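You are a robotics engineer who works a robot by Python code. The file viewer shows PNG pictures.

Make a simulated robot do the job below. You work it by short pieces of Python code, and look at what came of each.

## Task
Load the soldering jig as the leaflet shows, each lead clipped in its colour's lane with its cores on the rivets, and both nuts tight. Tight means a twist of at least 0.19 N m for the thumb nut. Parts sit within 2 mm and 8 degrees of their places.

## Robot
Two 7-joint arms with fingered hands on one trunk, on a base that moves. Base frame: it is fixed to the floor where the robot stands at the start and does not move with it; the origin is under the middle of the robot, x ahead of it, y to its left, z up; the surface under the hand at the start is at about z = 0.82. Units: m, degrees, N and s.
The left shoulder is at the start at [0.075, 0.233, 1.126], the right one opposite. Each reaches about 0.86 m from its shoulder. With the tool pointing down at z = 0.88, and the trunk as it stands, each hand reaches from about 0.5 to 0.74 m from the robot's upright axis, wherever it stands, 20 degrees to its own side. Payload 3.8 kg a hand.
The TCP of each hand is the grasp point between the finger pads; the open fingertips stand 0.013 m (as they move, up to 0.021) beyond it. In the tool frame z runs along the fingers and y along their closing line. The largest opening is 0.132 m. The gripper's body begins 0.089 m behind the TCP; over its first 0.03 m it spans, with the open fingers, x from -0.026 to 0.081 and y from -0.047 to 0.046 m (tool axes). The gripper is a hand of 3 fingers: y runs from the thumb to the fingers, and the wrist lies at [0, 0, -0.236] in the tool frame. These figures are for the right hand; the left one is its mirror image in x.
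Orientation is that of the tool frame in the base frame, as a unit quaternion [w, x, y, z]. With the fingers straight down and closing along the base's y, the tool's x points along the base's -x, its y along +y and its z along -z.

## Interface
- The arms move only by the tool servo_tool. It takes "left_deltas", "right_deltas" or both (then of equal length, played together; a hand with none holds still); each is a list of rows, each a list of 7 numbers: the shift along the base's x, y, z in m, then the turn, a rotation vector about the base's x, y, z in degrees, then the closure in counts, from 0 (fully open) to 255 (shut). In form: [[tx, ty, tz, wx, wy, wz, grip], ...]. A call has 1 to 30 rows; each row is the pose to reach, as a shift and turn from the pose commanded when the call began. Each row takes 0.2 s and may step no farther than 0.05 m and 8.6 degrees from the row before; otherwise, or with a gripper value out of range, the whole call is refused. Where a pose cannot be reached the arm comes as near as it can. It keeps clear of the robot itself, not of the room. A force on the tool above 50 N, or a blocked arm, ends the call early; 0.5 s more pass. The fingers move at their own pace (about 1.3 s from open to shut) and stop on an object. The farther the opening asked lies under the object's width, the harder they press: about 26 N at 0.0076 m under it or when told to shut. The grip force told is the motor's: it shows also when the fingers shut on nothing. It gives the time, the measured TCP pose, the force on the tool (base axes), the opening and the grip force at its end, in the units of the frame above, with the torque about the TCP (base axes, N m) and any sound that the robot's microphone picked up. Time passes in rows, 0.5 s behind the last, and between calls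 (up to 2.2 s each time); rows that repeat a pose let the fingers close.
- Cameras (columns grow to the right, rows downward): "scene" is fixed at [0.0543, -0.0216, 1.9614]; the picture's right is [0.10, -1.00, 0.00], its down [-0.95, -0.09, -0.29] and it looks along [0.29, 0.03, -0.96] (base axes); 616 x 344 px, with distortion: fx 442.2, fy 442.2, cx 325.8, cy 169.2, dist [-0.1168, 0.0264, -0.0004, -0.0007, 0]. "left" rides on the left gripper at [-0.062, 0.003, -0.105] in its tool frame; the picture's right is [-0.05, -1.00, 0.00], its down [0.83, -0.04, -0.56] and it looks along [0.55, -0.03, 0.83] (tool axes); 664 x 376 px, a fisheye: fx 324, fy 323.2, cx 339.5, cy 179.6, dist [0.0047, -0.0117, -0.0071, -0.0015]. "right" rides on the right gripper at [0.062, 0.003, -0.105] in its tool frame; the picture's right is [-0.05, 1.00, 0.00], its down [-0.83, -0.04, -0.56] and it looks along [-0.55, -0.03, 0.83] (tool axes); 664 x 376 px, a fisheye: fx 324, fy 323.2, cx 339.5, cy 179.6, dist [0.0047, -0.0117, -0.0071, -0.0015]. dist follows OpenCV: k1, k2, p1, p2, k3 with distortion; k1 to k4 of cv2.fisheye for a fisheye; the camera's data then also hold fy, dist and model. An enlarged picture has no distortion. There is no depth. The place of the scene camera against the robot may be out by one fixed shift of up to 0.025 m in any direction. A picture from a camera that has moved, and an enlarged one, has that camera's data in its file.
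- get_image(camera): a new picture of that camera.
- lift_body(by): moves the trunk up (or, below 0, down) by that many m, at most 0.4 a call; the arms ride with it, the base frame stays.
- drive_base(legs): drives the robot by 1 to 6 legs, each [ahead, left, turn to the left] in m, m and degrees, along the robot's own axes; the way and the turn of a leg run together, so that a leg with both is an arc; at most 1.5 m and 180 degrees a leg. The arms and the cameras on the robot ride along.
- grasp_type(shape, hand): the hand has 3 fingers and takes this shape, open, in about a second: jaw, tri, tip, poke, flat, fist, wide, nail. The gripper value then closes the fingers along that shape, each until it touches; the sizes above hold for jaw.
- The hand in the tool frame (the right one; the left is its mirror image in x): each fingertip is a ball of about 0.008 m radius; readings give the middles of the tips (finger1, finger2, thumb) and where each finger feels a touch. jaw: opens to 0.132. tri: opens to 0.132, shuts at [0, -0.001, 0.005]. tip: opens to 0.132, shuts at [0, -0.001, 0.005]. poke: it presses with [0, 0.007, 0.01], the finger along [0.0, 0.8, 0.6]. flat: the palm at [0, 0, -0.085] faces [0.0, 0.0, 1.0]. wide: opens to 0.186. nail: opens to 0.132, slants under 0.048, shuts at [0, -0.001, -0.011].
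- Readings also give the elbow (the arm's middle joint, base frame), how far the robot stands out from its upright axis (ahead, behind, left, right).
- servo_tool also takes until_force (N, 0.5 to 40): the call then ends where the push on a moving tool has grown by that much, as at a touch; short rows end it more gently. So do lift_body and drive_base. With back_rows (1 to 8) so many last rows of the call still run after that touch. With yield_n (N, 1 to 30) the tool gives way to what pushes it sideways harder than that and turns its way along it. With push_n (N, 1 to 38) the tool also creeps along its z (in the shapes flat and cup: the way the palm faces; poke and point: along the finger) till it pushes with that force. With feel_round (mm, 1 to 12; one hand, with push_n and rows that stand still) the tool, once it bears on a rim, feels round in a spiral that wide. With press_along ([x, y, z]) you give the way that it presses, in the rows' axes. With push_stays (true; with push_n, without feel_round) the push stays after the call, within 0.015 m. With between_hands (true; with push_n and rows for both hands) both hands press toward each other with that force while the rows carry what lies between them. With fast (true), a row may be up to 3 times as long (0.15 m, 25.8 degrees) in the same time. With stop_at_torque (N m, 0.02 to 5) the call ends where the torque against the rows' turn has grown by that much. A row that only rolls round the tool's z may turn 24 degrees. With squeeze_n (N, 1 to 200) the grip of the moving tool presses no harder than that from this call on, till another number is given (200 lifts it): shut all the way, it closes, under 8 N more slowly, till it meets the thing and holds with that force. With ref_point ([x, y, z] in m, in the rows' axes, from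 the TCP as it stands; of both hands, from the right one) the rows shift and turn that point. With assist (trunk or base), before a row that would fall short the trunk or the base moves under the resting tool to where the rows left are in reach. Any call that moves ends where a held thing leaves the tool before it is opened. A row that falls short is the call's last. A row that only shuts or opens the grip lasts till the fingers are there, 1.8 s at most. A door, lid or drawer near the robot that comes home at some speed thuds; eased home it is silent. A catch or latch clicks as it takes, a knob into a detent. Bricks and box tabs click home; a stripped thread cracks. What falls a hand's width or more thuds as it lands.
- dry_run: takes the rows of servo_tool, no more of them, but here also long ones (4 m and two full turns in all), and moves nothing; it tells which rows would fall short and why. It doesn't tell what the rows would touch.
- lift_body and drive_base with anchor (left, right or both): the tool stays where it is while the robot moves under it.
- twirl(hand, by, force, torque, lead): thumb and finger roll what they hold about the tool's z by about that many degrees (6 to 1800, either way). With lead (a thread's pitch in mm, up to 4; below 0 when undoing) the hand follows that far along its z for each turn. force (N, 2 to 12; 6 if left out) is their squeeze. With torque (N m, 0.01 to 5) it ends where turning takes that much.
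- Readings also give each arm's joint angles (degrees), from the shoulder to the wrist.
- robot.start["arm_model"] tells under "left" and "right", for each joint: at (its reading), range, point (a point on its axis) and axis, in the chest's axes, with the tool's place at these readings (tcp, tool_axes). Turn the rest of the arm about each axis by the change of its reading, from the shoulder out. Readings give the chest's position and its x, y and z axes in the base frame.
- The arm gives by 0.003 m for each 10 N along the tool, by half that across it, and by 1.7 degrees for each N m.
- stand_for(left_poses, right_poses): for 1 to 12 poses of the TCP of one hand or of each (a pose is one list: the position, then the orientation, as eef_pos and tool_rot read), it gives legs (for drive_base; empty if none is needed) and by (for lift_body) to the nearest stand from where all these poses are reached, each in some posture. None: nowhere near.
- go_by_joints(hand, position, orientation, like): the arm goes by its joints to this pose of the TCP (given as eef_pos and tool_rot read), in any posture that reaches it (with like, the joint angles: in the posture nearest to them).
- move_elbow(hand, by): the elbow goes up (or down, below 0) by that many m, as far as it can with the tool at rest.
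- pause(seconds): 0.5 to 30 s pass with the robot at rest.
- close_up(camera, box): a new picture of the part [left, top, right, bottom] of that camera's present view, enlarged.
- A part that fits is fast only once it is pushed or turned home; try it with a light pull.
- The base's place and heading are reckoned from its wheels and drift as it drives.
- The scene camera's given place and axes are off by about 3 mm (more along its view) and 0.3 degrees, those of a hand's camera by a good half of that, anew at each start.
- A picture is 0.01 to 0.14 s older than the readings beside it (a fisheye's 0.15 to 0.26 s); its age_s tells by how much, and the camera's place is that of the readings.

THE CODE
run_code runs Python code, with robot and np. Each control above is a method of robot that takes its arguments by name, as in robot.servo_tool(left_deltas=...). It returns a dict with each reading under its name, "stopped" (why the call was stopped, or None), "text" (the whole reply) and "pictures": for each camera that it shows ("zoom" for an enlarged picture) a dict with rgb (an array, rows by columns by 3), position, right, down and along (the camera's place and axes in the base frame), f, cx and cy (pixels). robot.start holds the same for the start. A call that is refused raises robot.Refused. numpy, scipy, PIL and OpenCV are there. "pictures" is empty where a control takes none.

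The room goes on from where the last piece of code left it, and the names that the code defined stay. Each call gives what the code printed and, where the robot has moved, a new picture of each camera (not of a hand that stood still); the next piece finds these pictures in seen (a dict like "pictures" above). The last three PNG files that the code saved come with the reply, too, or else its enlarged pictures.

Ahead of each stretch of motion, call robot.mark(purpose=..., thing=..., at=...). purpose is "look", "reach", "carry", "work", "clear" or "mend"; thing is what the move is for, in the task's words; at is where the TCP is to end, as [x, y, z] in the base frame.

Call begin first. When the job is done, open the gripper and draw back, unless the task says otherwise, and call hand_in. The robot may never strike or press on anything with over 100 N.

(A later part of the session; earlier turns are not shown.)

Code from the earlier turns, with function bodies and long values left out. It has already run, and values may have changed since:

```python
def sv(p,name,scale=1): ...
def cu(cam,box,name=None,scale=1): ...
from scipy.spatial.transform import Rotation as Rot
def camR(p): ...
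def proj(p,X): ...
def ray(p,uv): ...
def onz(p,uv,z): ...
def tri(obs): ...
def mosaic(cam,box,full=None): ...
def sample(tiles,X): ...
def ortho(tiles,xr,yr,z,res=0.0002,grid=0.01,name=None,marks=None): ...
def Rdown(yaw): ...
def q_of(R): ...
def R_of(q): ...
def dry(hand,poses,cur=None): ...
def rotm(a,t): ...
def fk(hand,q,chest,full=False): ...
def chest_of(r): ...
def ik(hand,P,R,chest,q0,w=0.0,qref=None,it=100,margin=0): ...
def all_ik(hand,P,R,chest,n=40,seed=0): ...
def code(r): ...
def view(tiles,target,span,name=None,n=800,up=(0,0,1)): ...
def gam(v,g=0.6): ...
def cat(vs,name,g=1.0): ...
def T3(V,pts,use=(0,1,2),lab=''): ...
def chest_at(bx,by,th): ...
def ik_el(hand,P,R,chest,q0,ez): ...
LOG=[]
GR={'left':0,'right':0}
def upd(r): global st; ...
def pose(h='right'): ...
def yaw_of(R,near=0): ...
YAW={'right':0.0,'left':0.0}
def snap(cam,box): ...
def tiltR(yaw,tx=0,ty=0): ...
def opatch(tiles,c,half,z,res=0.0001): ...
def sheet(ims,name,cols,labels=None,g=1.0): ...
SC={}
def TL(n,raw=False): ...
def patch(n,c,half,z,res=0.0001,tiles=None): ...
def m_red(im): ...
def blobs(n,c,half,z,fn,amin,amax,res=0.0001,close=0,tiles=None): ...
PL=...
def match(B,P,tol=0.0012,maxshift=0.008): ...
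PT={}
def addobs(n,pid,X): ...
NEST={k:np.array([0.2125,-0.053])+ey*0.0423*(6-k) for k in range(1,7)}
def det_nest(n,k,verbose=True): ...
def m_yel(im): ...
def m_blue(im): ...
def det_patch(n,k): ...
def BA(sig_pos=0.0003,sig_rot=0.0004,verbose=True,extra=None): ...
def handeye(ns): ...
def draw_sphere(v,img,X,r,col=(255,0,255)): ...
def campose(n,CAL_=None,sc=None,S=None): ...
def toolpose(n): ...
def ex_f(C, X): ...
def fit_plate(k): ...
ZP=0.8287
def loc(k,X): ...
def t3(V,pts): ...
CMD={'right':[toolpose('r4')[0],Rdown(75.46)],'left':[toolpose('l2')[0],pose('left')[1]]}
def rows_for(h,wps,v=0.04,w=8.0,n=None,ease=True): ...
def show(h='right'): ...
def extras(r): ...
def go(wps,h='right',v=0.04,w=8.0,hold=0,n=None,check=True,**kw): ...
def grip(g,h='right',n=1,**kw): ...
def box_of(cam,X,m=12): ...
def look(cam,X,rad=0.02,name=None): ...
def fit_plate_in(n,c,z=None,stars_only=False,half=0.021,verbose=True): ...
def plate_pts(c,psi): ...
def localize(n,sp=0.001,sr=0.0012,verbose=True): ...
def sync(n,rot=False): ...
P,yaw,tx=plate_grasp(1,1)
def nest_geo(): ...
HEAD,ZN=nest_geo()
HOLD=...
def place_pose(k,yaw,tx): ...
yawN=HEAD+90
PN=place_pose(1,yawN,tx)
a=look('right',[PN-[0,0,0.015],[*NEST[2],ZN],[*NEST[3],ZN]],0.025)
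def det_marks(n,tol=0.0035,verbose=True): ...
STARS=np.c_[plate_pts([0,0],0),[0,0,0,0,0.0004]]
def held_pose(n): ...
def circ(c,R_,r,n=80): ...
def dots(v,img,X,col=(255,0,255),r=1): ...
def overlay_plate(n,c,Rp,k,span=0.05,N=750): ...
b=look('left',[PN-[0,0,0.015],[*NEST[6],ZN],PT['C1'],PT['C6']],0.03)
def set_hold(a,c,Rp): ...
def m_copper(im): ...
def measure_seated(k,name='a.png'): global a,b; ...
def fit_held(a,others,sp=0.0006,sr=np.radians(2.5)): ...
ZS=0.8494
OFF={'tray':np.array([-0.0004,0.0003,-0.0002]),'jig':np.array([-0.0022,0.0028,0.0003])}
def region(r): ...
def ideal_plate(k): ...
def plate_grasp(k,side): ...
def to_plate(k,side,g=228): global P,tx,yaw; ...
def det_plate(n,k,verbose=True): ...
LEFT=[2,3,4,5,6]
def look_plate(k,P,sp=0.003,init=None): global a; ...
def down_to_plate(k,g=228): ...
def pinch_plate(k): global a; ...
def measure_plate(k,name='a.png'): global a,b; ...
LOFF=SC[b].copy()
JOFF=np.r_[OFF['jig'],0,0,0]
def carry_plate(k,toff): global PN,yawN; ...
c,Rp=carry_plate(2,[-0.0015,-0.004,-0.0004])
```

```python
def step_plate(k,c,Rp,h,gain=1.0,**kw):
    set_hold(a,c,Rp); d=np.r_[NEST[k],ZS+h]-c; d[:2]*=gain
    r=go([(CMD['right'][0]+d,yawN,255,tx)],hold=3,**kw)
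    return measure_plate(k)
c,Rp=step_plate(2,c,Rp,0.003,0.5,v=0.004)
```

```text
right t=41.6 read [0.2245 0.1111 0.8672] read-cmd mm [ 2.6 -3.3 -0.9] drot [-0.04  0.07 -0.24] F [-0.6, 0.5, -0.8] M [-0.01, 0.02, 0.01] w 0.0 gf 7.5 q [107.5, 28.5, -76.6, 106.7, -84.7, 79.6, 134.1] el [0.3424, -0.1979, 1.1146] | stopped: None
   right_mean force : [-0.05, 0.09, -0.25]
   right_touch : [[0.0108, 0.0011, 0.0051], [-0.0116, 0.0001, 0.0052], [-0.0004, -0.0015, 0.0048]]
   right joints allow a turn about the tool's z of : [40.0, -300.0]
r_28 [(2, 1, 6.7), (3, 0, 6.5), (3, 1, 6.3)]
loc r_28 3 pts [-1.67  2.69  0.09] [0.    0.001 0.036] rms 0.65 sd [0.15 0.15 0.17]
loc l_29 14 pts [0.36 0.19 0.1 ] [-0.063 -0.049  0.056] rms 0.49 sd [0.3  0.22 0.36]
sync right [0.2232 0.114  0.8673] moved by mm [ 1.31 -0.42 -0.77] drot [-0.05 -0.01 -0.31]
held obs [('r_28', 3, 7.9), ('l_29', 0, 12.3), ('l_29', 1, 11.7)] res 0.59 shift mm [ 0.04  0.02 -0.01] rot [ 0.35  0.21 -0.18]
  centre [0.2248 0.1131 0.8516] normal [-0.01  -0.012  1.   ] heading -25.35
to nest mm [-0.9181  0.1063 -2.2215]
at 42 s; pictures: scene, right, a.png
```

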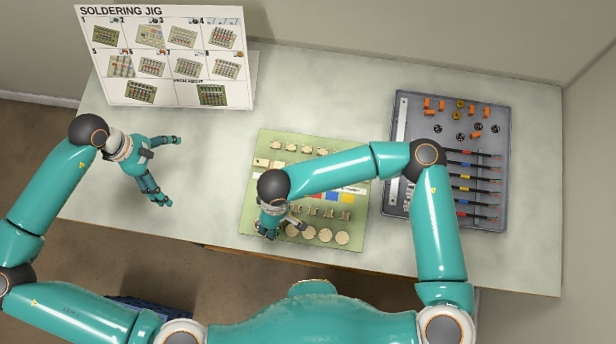

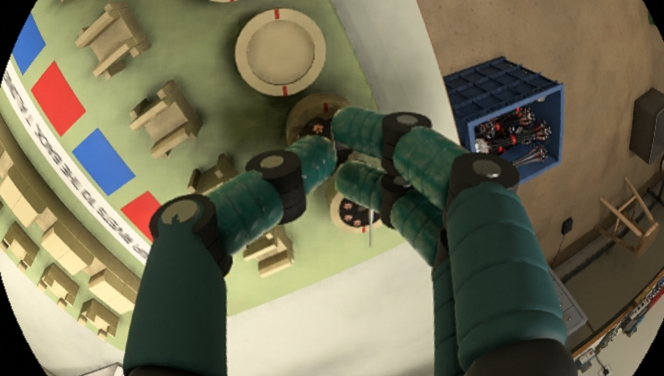

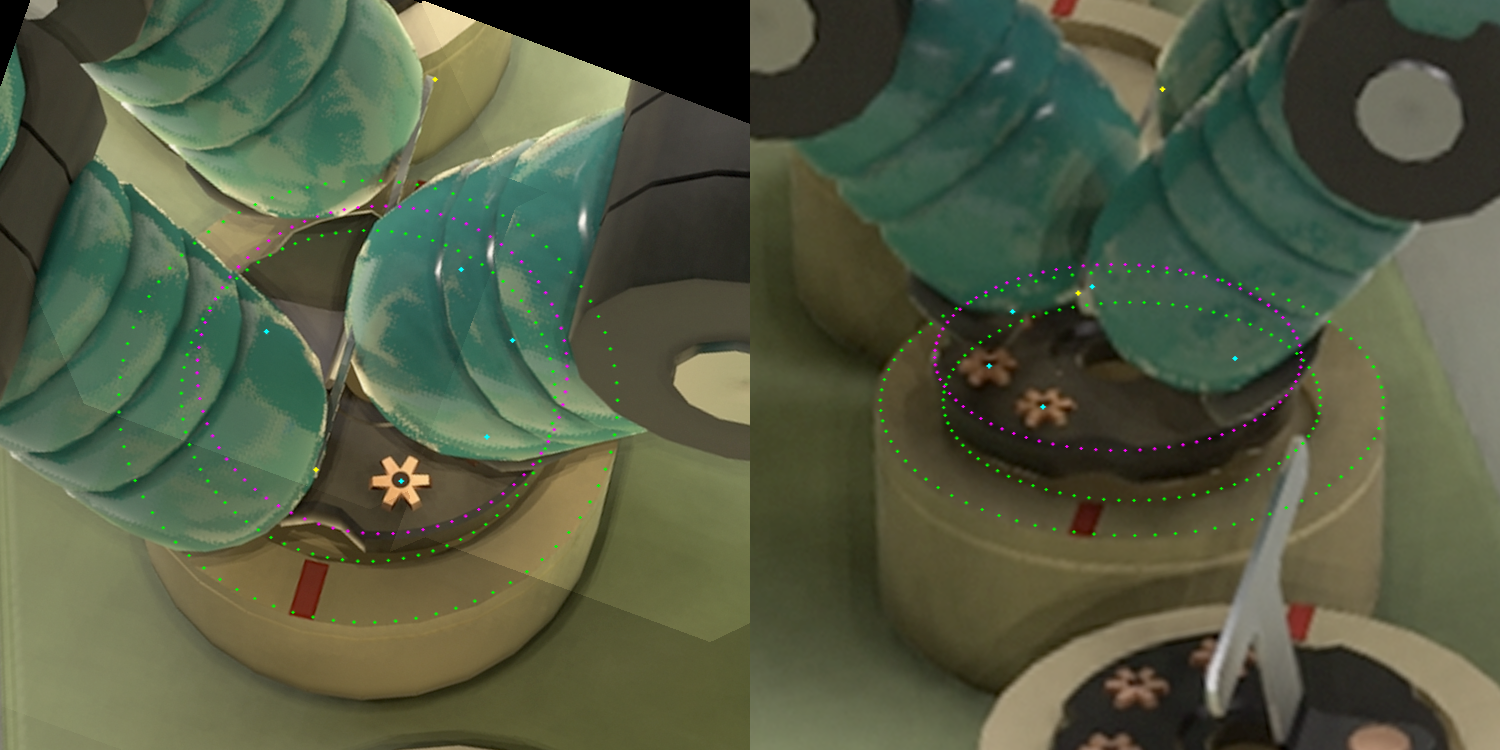

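```python
def seat_plate(k,c,Rp,gain=1.2,extra=0.0006):
    set_hold(a,c,Rp); d=np.r_[NEST[k],ZS]-c; s=d[:2]*gain; dz=d[2]-extra
    rows=[[s[0]*0.6,s[1]*0.6,0,0,0,0,255],[s[0],s[1],max(dz*0.1,dz+0.0024),0,0,0,255],[s[0],s[1],max(dz*0.25,dz+0.0021),0,0,0,255]]
    rows[1][2]=min(rows[1][2],0); rows[2][2]=min(rows[2][2],0); z0=rows[2][2]
    rows+=[[s[0],s[1],z0+(dz-z0)*f,0,0,0,255] for f in (0.33,0.66,1,1,1)]
    rows=[[float(x) for x in r_] for r_ in rows]
    r=upd(robot.servo_tool(right_deltas=rows,until_force=2.0)); CMD['right'][0]=CMD['right'][0]+np.array(rows[-1][:3]); show(); extras(r)
    return measure_plate(k)
c,Rp=seat_plate(2,c,Rp)
```

```text
right t=43.9 read [0.2249 0.1107 0.8648] read-cmd mm [ 2.8 -3.4  0.3] drot [-0.04  0.07 -0.24] F [-0.7, 0.9, 1.2] M [0.03, 0.01, -0.02] w 0.0 gf 7.5 q [107.3, 28.4, -76.9, 106.6, -85.1, 79.4, 134.1] el [0.3409, -0.1952, 1.1109] | stopped: stopped in row 8 (right hand): the force on the tool changed by as much as was asked; the commanded pose now lies on the row's line, as far along as the tool got
   right_mean force : [-0.22, 0.1, 1.71]
   right_touch : [[0.0103, 0.0004, 0.005], [-0.0119, 0.0006, 0.0034], [0.0002, -0.0008, 0.0038]]
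   right joints allow a turn about the tool's z of : [40.0, -300.0]
   stopped in row 8 (right hand) : the force on the tool changed by as much as was asked; the commanded pose now lies on the row's line, as far along as the tool got
r_30 [(2, 1, 6.7), (3, 0, 6.5), (3, 1, 6.3)]
loc r_30 3 pts [-2.02  3.21 -0.03] [0.001 0.002 0.025] rms 0.84 sd [0.15 0.14 0.16]
loc l_31 14 pts [ 0.39  0.14 -0.02] [-0.065 -0.046  0.053] rms 0.52 sd [0.3  0.22 0.36]
sync right [0.2229 0.1142 0.8644] moved by mm [ 0.77  0.04 -0.08] drot [-0.05  0.06 -0.31]
held obs [('r_30', 3, 8.0), ('l_31', 0, 12.9), ('l_31', 1, 10.1)] res 0.3 shift mm [-0.15  0.08  0.48] rot [ 0.75 -0.55  0.24]
  centre [0.2243 0.1134 0.8492] normal [-0.019 -0.024  1.   ] heading -25.10
to nest mm [-0.4306 -0.1205  0.1952]
at 44 s; pictures: scene, a.png
```

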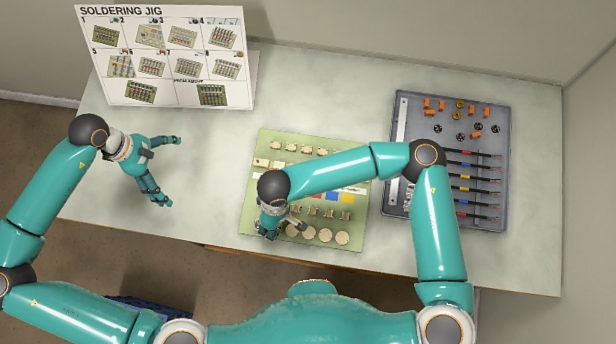

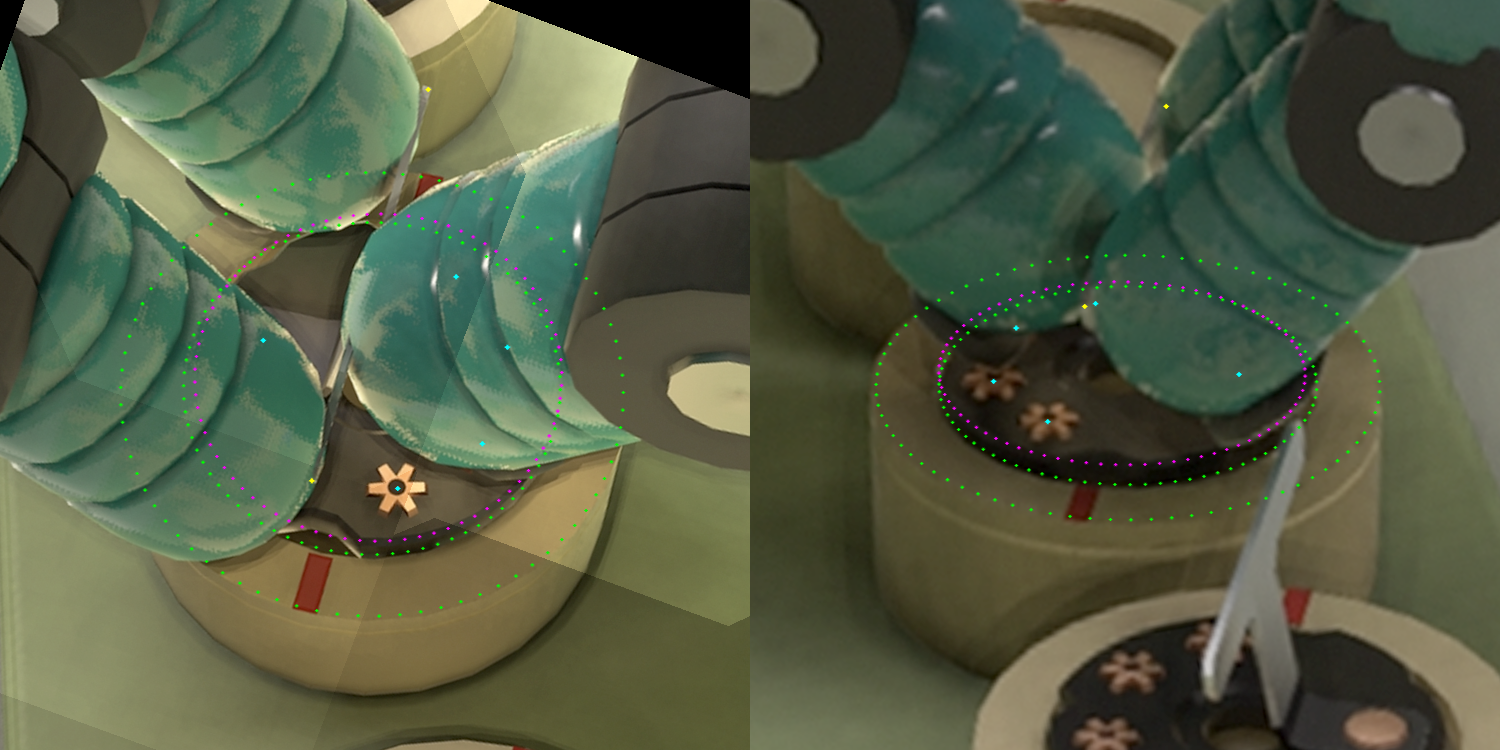

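```python
TOFF={6:np.array([-0.0015,-0.004,-0.0004])}
def release_and_next(k,side,toff,g=228):
    global P,yaw,tx
    p0=CMD['right'][0].copy(); y0=YAW['right']; t0=tx
    robot.mark(purpose='clear',thing='plate',at=list(map(float,p0+[0,0,0.025])))
    upd(robot.servo_tool(right_deltas=[[0,0,0,0,0,0,228]])); GR['right']=228
    OFF['jig']=JOFF[:3].copy(); OFF['tray']=np.array(toff); region('tray'); p0=CMD['right'][0].copy()
    P,yaw,tx=plate_grasp(k,side)
    robot.mark(purpose='reach',thing='plate',at=list(map(float,P)))
    u=(P-p0)[:2]; u=u/np.linalg.norm(u)
    go([(p0+[0,0,0.022],y0,228,t0),(np.r_[p0[:2]+0.045*u,0.92],y0+0.1*(yaw-y0),g,t0),(np.r_[P[:2]-0.04*u,0.912],y0+0.93*(yaw-y0),g,tx),(P+[0,0,0.022],yaw,g,tx)],v=0.044,w=8.4,hold=3)
    return look_plate(k,P,init=np.r_[toff,0,0,0])
def check_left(k,name='b.png'):
    global b
    X0=np.r_[NEST[k],ZN]
    b=look('left',[X0,X0+[0,0,0.016],PT['C1'],PT['C6'],[*NEST[1],ZN],[*NEST[6],ZN]],0.022); SC[b]=LOFF.copy(); det_marks(b,verbose=False); localize(b,0.002,0.002); LOFF[:]=SC[b]
    sv(overlay_plate(b,np.r_[NEST[k],ZS],Rot.from_euler('z',HEAD,degrees=True).as_matrix(),k,N=600),name)
release_and_next(4,1,[-0.0012,-0.0035,-0.0004]); check_left(2)
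```

```text
right t=49.5 read [ 0.5577 -0.4068  0.8657] read-cmd mm [ 1.7  3.9 -1.1] drot [-0.14  0.1  -0.06] F [0.6, 0.2, -0.4] M [0.0, 0.01, -0.02] w 0.0139 gf 0.1 q [89.8, 74.4, -69.4, 68.0, -96.2, 88.4, -67.6] el [0.2718, -0.4508, 1.1229] | stopped: None
   right_mean force : [0.09, 0.13, -0.06]
   right joints allow a turn about the tool's z of : [240.0, -100.0]
r_32 4 [(0, 8.1), (1, 7.9), (2, 7.6), (3, 7.5), (4, 10.6)]
plate 5 not seen
loc r_32 5 pts [-1.18 -4.76 -0.53] [-0.013  0.075  0.123] rms 0.97 sd [0.42 0.44 0.5 ]
sync right [ 0.5559 -0.4124  0.8655] moved by mm [-0.12 -1.69 -1.29] drot [-0.14  0.02 -0.23]
loc l_33 18 pts [-0.14  0.    0.56] [-0.035 -0.071  0.027] rms 0.58 sd [0.28 0.2  0.33]
at 50 s; pictures: scene, right, a.png, b.png
```

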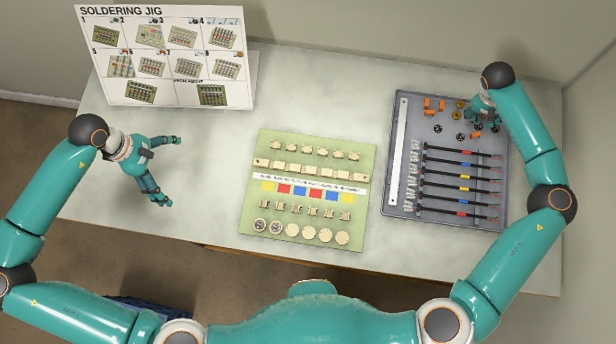

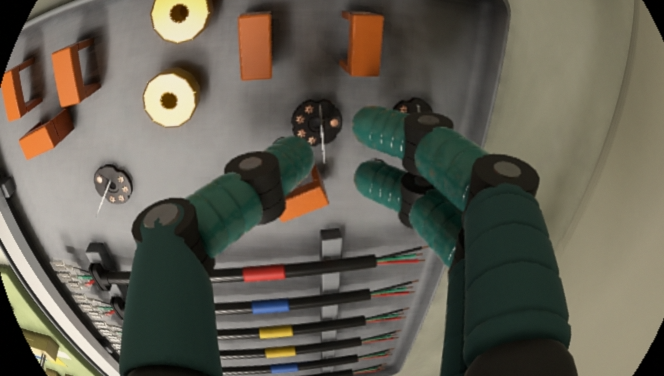

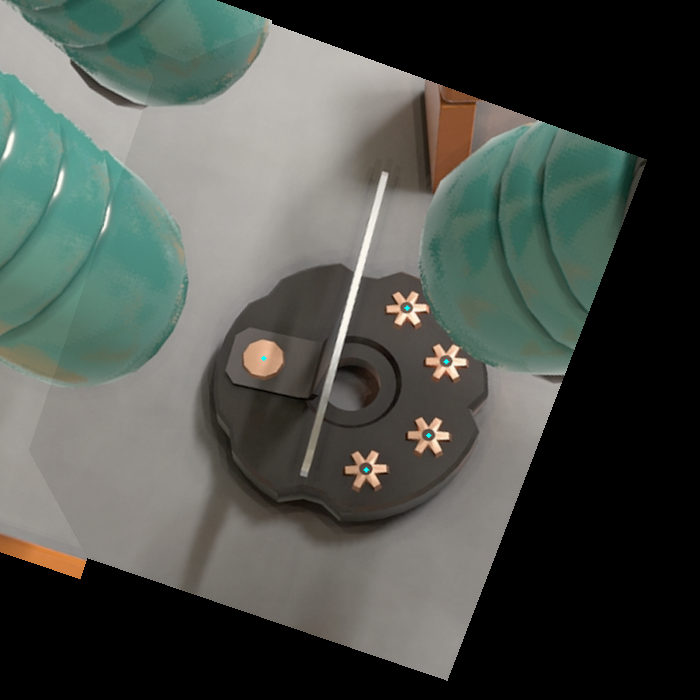

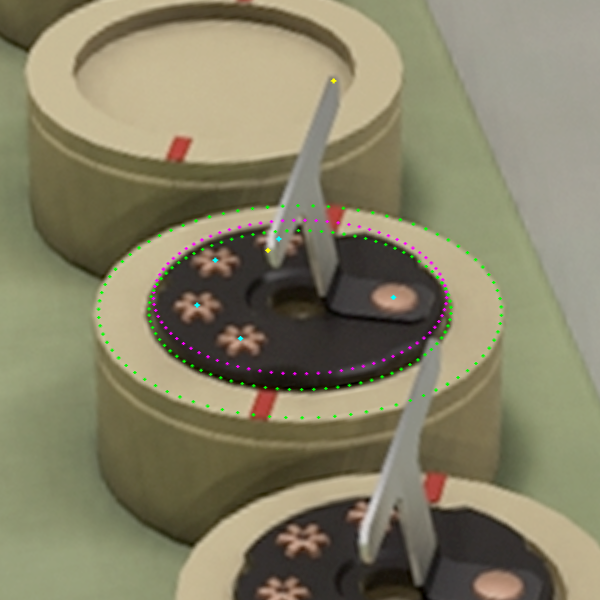

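```python
d=down_to_plate(4)
```

```text
right t=51.0 read [ 0.5586 -0.4049  0.8451] read-cmd mm [2.6 5.8 0.3] drot [-0.14  0.1  -0.06] F [0.1, 0.5, 0.0] M [-0.04, 0.0, 0.0] w 0.0139 gf 0.0 q [88.1, 73.2, -69.7, 67.3, -96.8, 86.3, -67.1] el [0.273, -0.4471, 1.1158] | stopped: None
   right_mean force : [0.32, 0.14, 0.43]
   right joints allow a turn about the tool's z of : [240.0, -100.0]
r_34 4 [(0, 7.8), (2, 7.5), (3, 7.8), (4, 11.4)]
loc r_34 4 pts [-1.46 -5.5  -0.7 ] [-0.042 -0.012  0.055] rms 0.83 sd [0.35 0.37 0.42]
sync right [ 0.5567 -0.4102  0.8446] moved by mm [ 0.68  0.45 -0.15] drot [-0.16  0.09 -0.15]
rest mm (tool axes) [-0.69  0.45 -0.06]
at 51 s; pictures: scene, right, a.png
```

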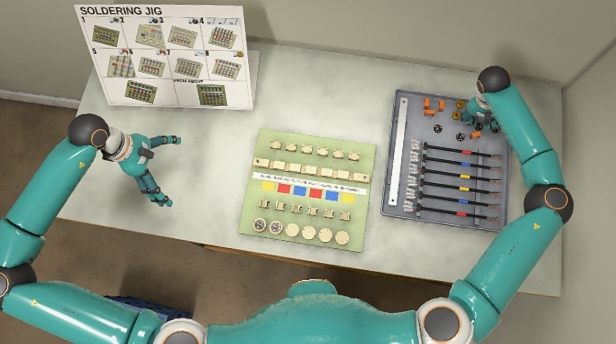

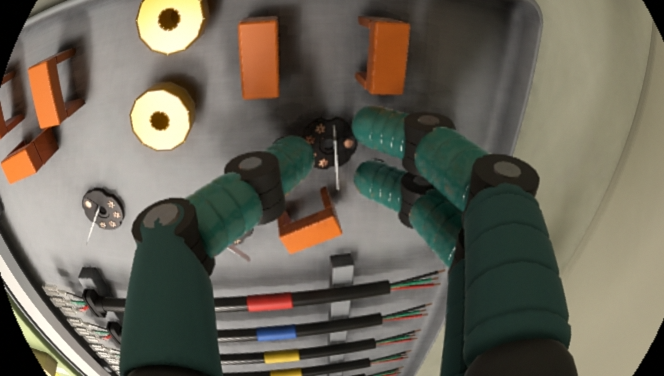

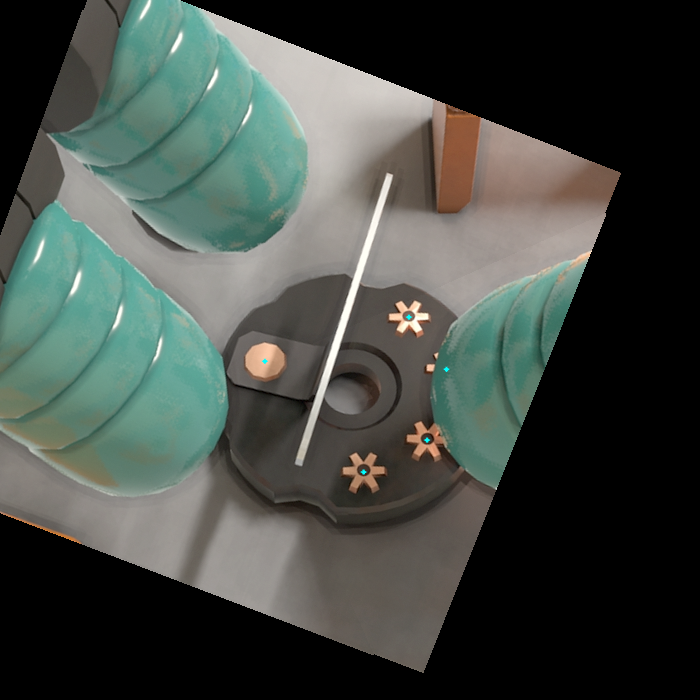

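```python
def touches():
    t=LOG[-1].get('right_touch'); return 0 if t is None else sum(x is not None for x in t)
pinch_plate(4); print(touches())
if touches()==3:
    c,Rp=carry_plate(3,[-0.0014,-0.0052,-0.0005])
```

```text
right t=52.7 read [ 0.5585 -0.405   0.8454] read-cmd mm [2.5 5.7 0.6] drot [-0.14  0.1  -0.06] F [0.0, 0.0, 0.4] M [0.01, -0.01, 0.03] w 0.0 gf 7.0 q [88.1, 73.2, -69.7, 67.3, -96.8, 86.3, -67.1] el [0.2745, -0.4507, 1.1184] | stopped: None
   right_mean force : [0.0, 0.32, 0.12]
   right_touch : [[0.0108, 0.0009, 0.0055], [-0.0107, 0.0011, 0.0052], [0.0004, 0.0, 0.0049]]
   right joints allow a turn about the tool's z of : [240.0, -100.0]
held obs [('r_35', 3, 8.5)] res 0.24 shift mm [-0.82  0.36  0.33] rot [ 0.   -0.01  0.02]
  centre [ 0.5557 -0.4091  0.829 ] normal [-0. -0.  1.] heading 91.45
HOLD [-0.0002 -0.0045  0.0151]
3
right t=57.0 read [0.2209 0.068  0.8732] read-cmd mm [ 1.2 -3.5  1.1] drot [-0.24 -0.04 -0.41] F [0.7, 1.0, -0.3] M [-0.02, -0.01, 0.01] w 0.0 gf 7.2 q [105.4, 35.6, -74.8, 115.4, -84.7, 80.6, 135.5] el [0.3456, -0.2362, 1.116] | stopped: None
   right_mean force : [-0.38, 0.03, -0.1]
   right_touch : [[0.0114, 0.0006, 0.006], [-0.0103, 0.0009, 0.0051], [-0.0003, -0.0021, 0.0052]]
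   right joints allow a turn about the tool's z of : [120.0, -300.0]
r_36 [(3, 1, 6.6), (4, 0, 6.4), (4, 1, 6.2)]
loc r_36 3 pts [-2.36  2.99  1.04] [-0.   -0.    0.06] rms 0.65 sd [0.16 0.16 0.18]
loc l_37 12 pts [ 0.46 -0.25 -0.01] [-0.057  0.04   0.022] rms 0.67 sd [0.32 0.23 0.37]
sync right [0.2192 0.0712 0.8743] moved by mm [-0.5  -0.34  2.22] drot [-0.23 -0.07 -0.53]
held obs [('r_36', 3, 7.8), ('l_37', 0, 14.1), ('l_37', 1, 13.4)] res 0.59 shift mm [ 0.36  0.23 -0.67] rot [-0.41  1.46 -0.55]
  centre [0.2211 0.0711 0.8579] normal [0.025 0.003 1.   ] heading -25.30
to nest mm [ 0.1707  0.0247 -8.5413]
at 57 s; pictures: scene, right, a.png
```

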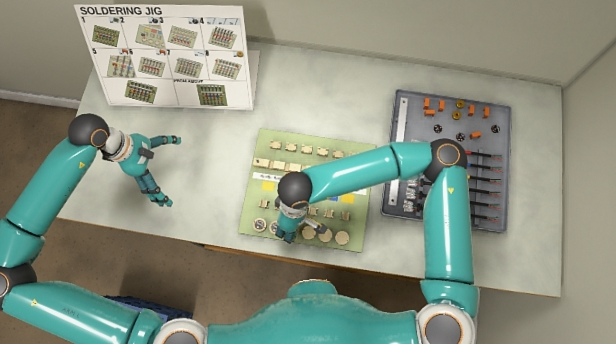

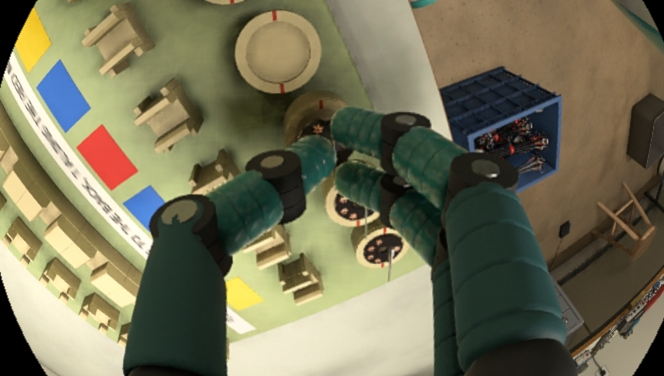

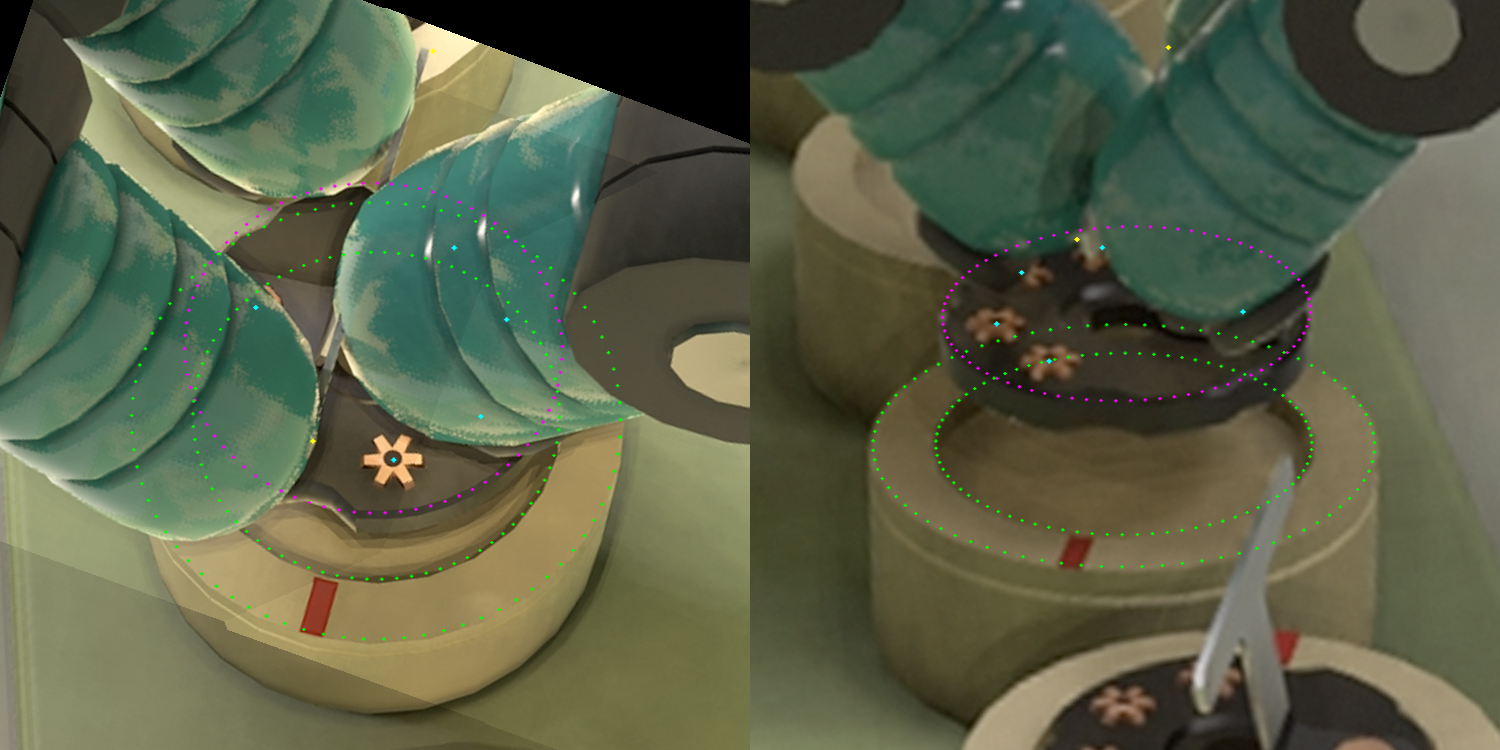

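```python
DRIFT=np.array([0.00115,-0.0004,-0.0009])
def step_plate(k,c,Rp,h,drift=DRIFT,**kw):
    set_hold(a,c,Rp); d=np.r_[NEST[k],ZS+h]-c-drift
    r=go([(CMD['right'][0]+d,yawN,255,tx)],hold=3,**kw)
    return measure_plate(k)
c,Rp=step_plate(3,c,Rp,0.0025,v=0.004)
```

```text
right t=58.1 read [0.2191 0.0697 0.8687] read-cmd mm [ 0.9 -1.9 -0.5] drot [-0.37  0.16 -0.45] F [0.6, -0.7, -0.3] M [0.0, -0.02, 0.0] w 0.0 gf 6.9 q [105.0, 35.2, -75.3, 115.4, -85.4, 80.2, 135.7] el [0.3441, -0.2378, 1.1109] | stopped: None
   right_mean force : [0.19, 0.15, -0.07]
   right_touch : [[0.0111, 0.0011, 0.0061], [-0.0112, 0.0004, 0.0047], [0.0001, -0.0019, 0.0055]]
   right joints allow a turn about the tool's z of : [120.0, -300.0]
r_38 [(3, 1, 6.6), (4, 0, 6.5), (4, 1, 6.3)]
loc r_38 3 pts [-1.71  2.82  0.66] [-0.001 -0.001  0.067] rms 0.74 sd [0.15 0.15 0.17]
loc l_39 11 pts [0.3  0.12 0.2 ] [-0.051 -0.07   0.053] rms 0.62 sd [0.32 0.24 0.37]
sync right [0.2175 0.0721 0.8692] moved by mm [-0.72  0.44 -0.03] drot [-0.28  0.12 -0.57]
held obs [('r_38', 3, 7.9), ('l_39', 0, 14.3), ('l_39', 1, 12.0)] res 0.08 shift mm [-0.06 -0.03  0.03] rot [-0.05 -0.13  0.2 ]
  centre [0.2193 0.0719 0.8528] normal [0.025 0.006 1.   ] heading -25.03
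to nest mm [ 1.963  -0.7731 -3.4001]
at 58 s; pictures: scene, right, a.png
```

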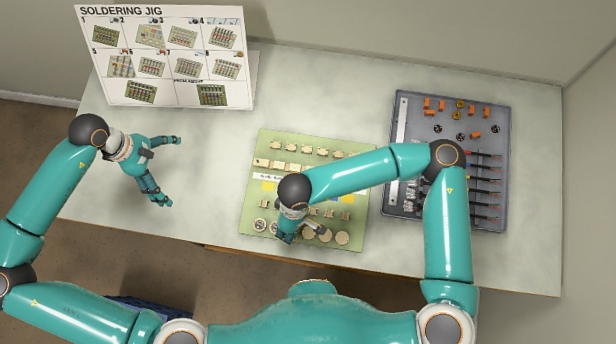

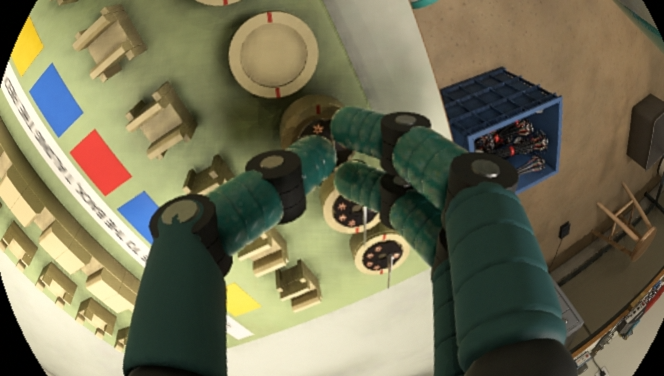

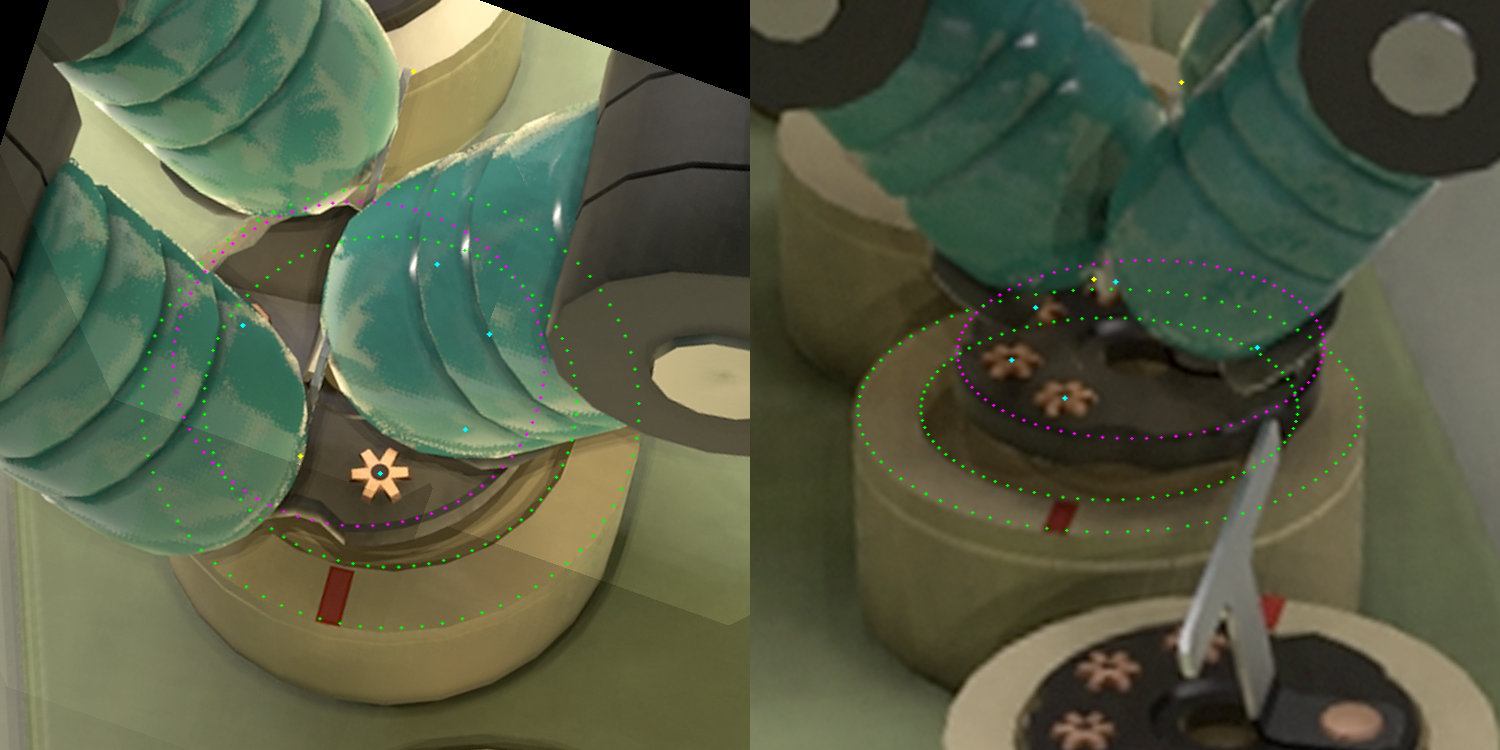

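```python
c,Rp=step_plate(3,c,Rp,0.0025,drift=np.array([0.0002,0,0]),v=0.004)
```

```text
right t=59.0 read [0.2224 0.0684 0.8669] read-cmd mm [ 3.1 -2.9 -1.4] drot [-0.24 -0.04 -0.41] F [0.3, 0.5, 0.1] M [0.03, -0.03, -0.01] w 0.0 gf 7.6 q [104.8, 35.4, -75.4, 115.2, -85.4, 80.2, 135.3] el [0.3462, -0.2378, 1.1099] | stopped: None
   right_mean force : [0.18, -0.36, -0.15]
   right_touch : [[0.0107, 0.0024, 0.0059], [-0.0114, 0.0013, 0.0049], [-0.0002, -0.0014, 0.0048]]
   right joints allow a turn about the tool's z of : [40.0, -300.0]
r_40 [(3, 1, 6.6), (4, 0, 6.4), (4, 1, 6.2)]
loc r_40 3 pts [-2.42  2.46  1.59] [-0.003 -0.003  0.08 ] rms 1.14 sd [0.15 0.15 0.18]
loc l_41 11 pts [ 0.46 -0.16 -0.1 ] [-0.056 -0.021  0.041] rms 0.66 sd [0.32 0.24 0.38]
sync right [0.2198 0.0712 0.868 ] moved by mm [ 0.54 -0.14 -0.23] drot [-0.27  0.03 -0.52]
held obs [('r_40', 3, 7.8), ('l_41', 0, 13.1), ('l_41', 1, 13.1)] res 0.12 shift mm [ 0.02 -0.03  0.07] rot [-0.02 -0.18  0.02]
  centre [0.2216 0.0709 0.8517] normal [0.021 0.006 1.   ] heading -25.08
to nest mm [-0.3695  0.1508 -2.3339]
at 59 s; pictures: scene, a.png
```

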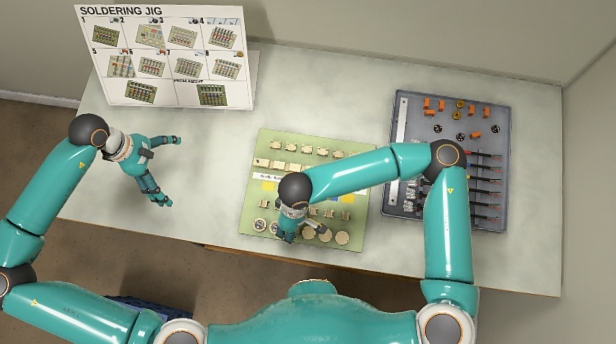

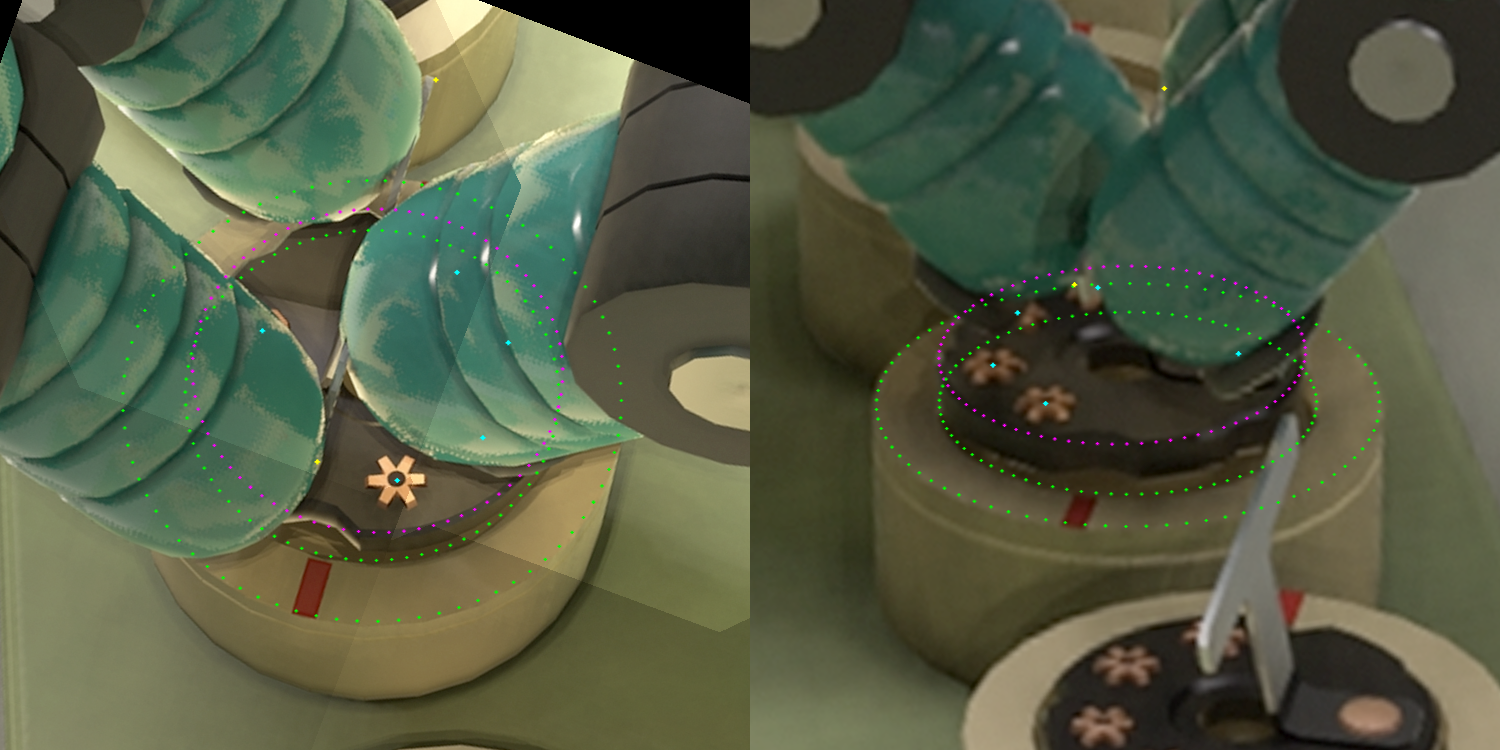

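```python
c,Rp=seat_plate(3,c,Rp,gain=1.2,extra=0.0004)
```

```text
right t=61.1 read [0.2208 0.0692 0.8644] read-cmd mm [ 1.4 -2.1 -0.9] drot [-0.24 -0.02 -0.57] F [-0.3, -0.4, 1.0] M [-0.01, 0.03, 0.01] w 0.0 gf 6.8 q [104.6, 35.3, -75.6, 115.2, -85.8, 80.1, 135.2] el [0.3439, -0.2402, 1.1078] | stopped: stopped in row 8 (right hand): the force on the tool changed by as much as was asked; the commanded pose now lies on the row's line, as far along as the tool got
   right_mean force : [-0.06, 0.23, 2.24]
   right_touch : [[0.0115, 0.0017, 0.005], [-0.0121, 0.001, 0.0059], [-0.0001, -0.0025, 0.0047]]
   right joints allow a turn about the tool's z of : [40.0, -300.0]
   stopped in row 8 (right hand) : the force on the tool changed by as much as was asked; the commanded pose now lies on the row's line, as far along as the tool got
r_42 [(3, 1, 6.7), (4, 0, 6.5), (4, 1, 6.3)]
loc r_42 3 pts [-1.69  2.11  1.02] [-0.002 -0.002  0.042] rms 0.68 sd [0.15 0.15 0.16]
loc l_43 13 pts [0.39 0.17 0.04] [-0.063 -0.052  0.057] rms 0.56 sd [0.3  0.22 0.36]
sync right [0.2195 0.0713 0.8657] moved by mm [ 0.17 -0.07  0.36] drot [-0.24 -0.04 -0.6 ]
held obs [('r_42', 3, 7.9), ('l_43', 0, 13.6), ('l_43', 1, 12.1)] res 0.1 shift mm [ 0.32 -0.11  0.15] rot [ 0.1  -0.28  0.53]
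  centre [0.2217 0.071  0.8495] normal [0.015 0.003 1.   ] heading -24.48
to nest mm [-0.4354  0.1258 -0.1036]
at 61 s; pictures: scene, a.png
```

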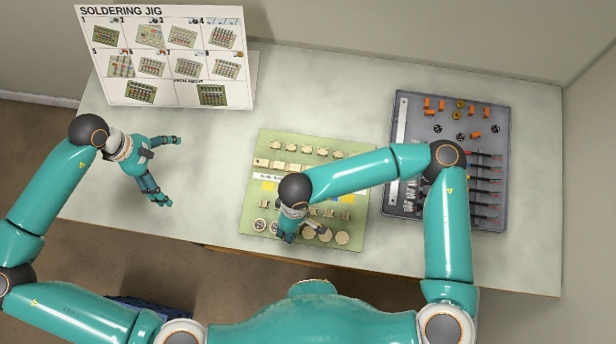

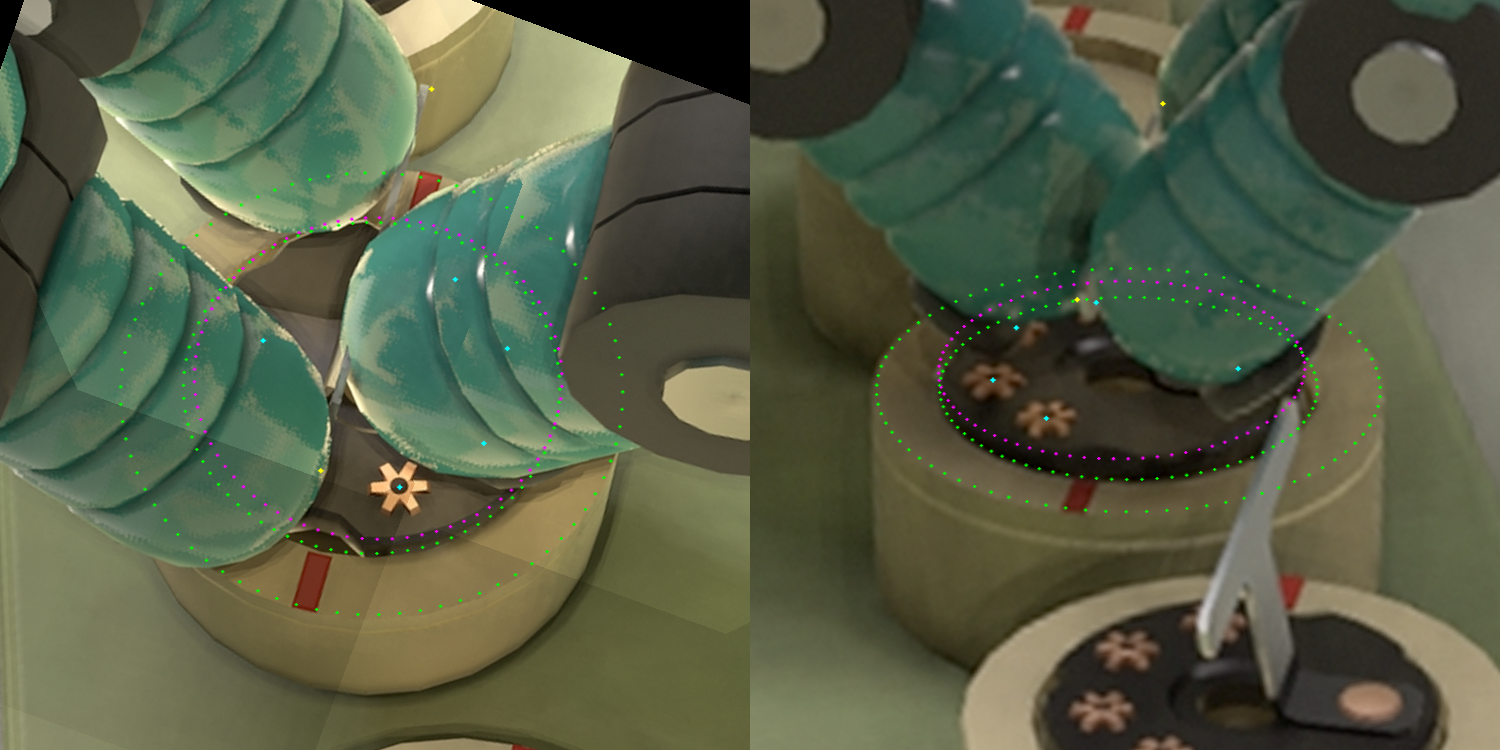

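```python
release_and_next(5,1,[-0.001,-0.0055,-0.0005]); check_left(3)
```

```text
right t=66.8 read [ 0.5539 -0.453   0.8661] read-cmd mm [ 0.6  6.  -0.7] drot [-0.26  0.17 -0.34] F [-0.2, -1.0, 0.2] M [-0.01, -0.01, 0.01] w 0.0139 gf 0.1 q [86.4, 79.6, -68.1, 68.7, -95.7, 83.7, -86.7] el [0.251, -0.4765, 1.1312] | stopped: None
   right_mean force : [0.64, -0.34, -0.05]
   right joints allow a turn about the tool's z of : [260.0, -80.0]
r_44 5 [(0, 7.7), (1, 7.5), (2, 7.6), (3, 7.4), (4, 10.5)]
loc r_44 5 pts [ 0.02 -5.01 -0.12] [-0.046  0.046 -0.102] rms 0.95 sd [0.43 0.43 0.5 ]
sync right [ 0.5532 -0.4586  0.8663] moved by mm [-0.15  0.37 -0.47] drot [-0.25  0.04 -0.27]
loc l_45 18 pts [-0.01  0.14  0.28] [-0.043 -0.115  0.039] rms 0.58 sd [0.28 0.2  0.33]
at 67 s; pictures: scene, right, a.png, b.png
```

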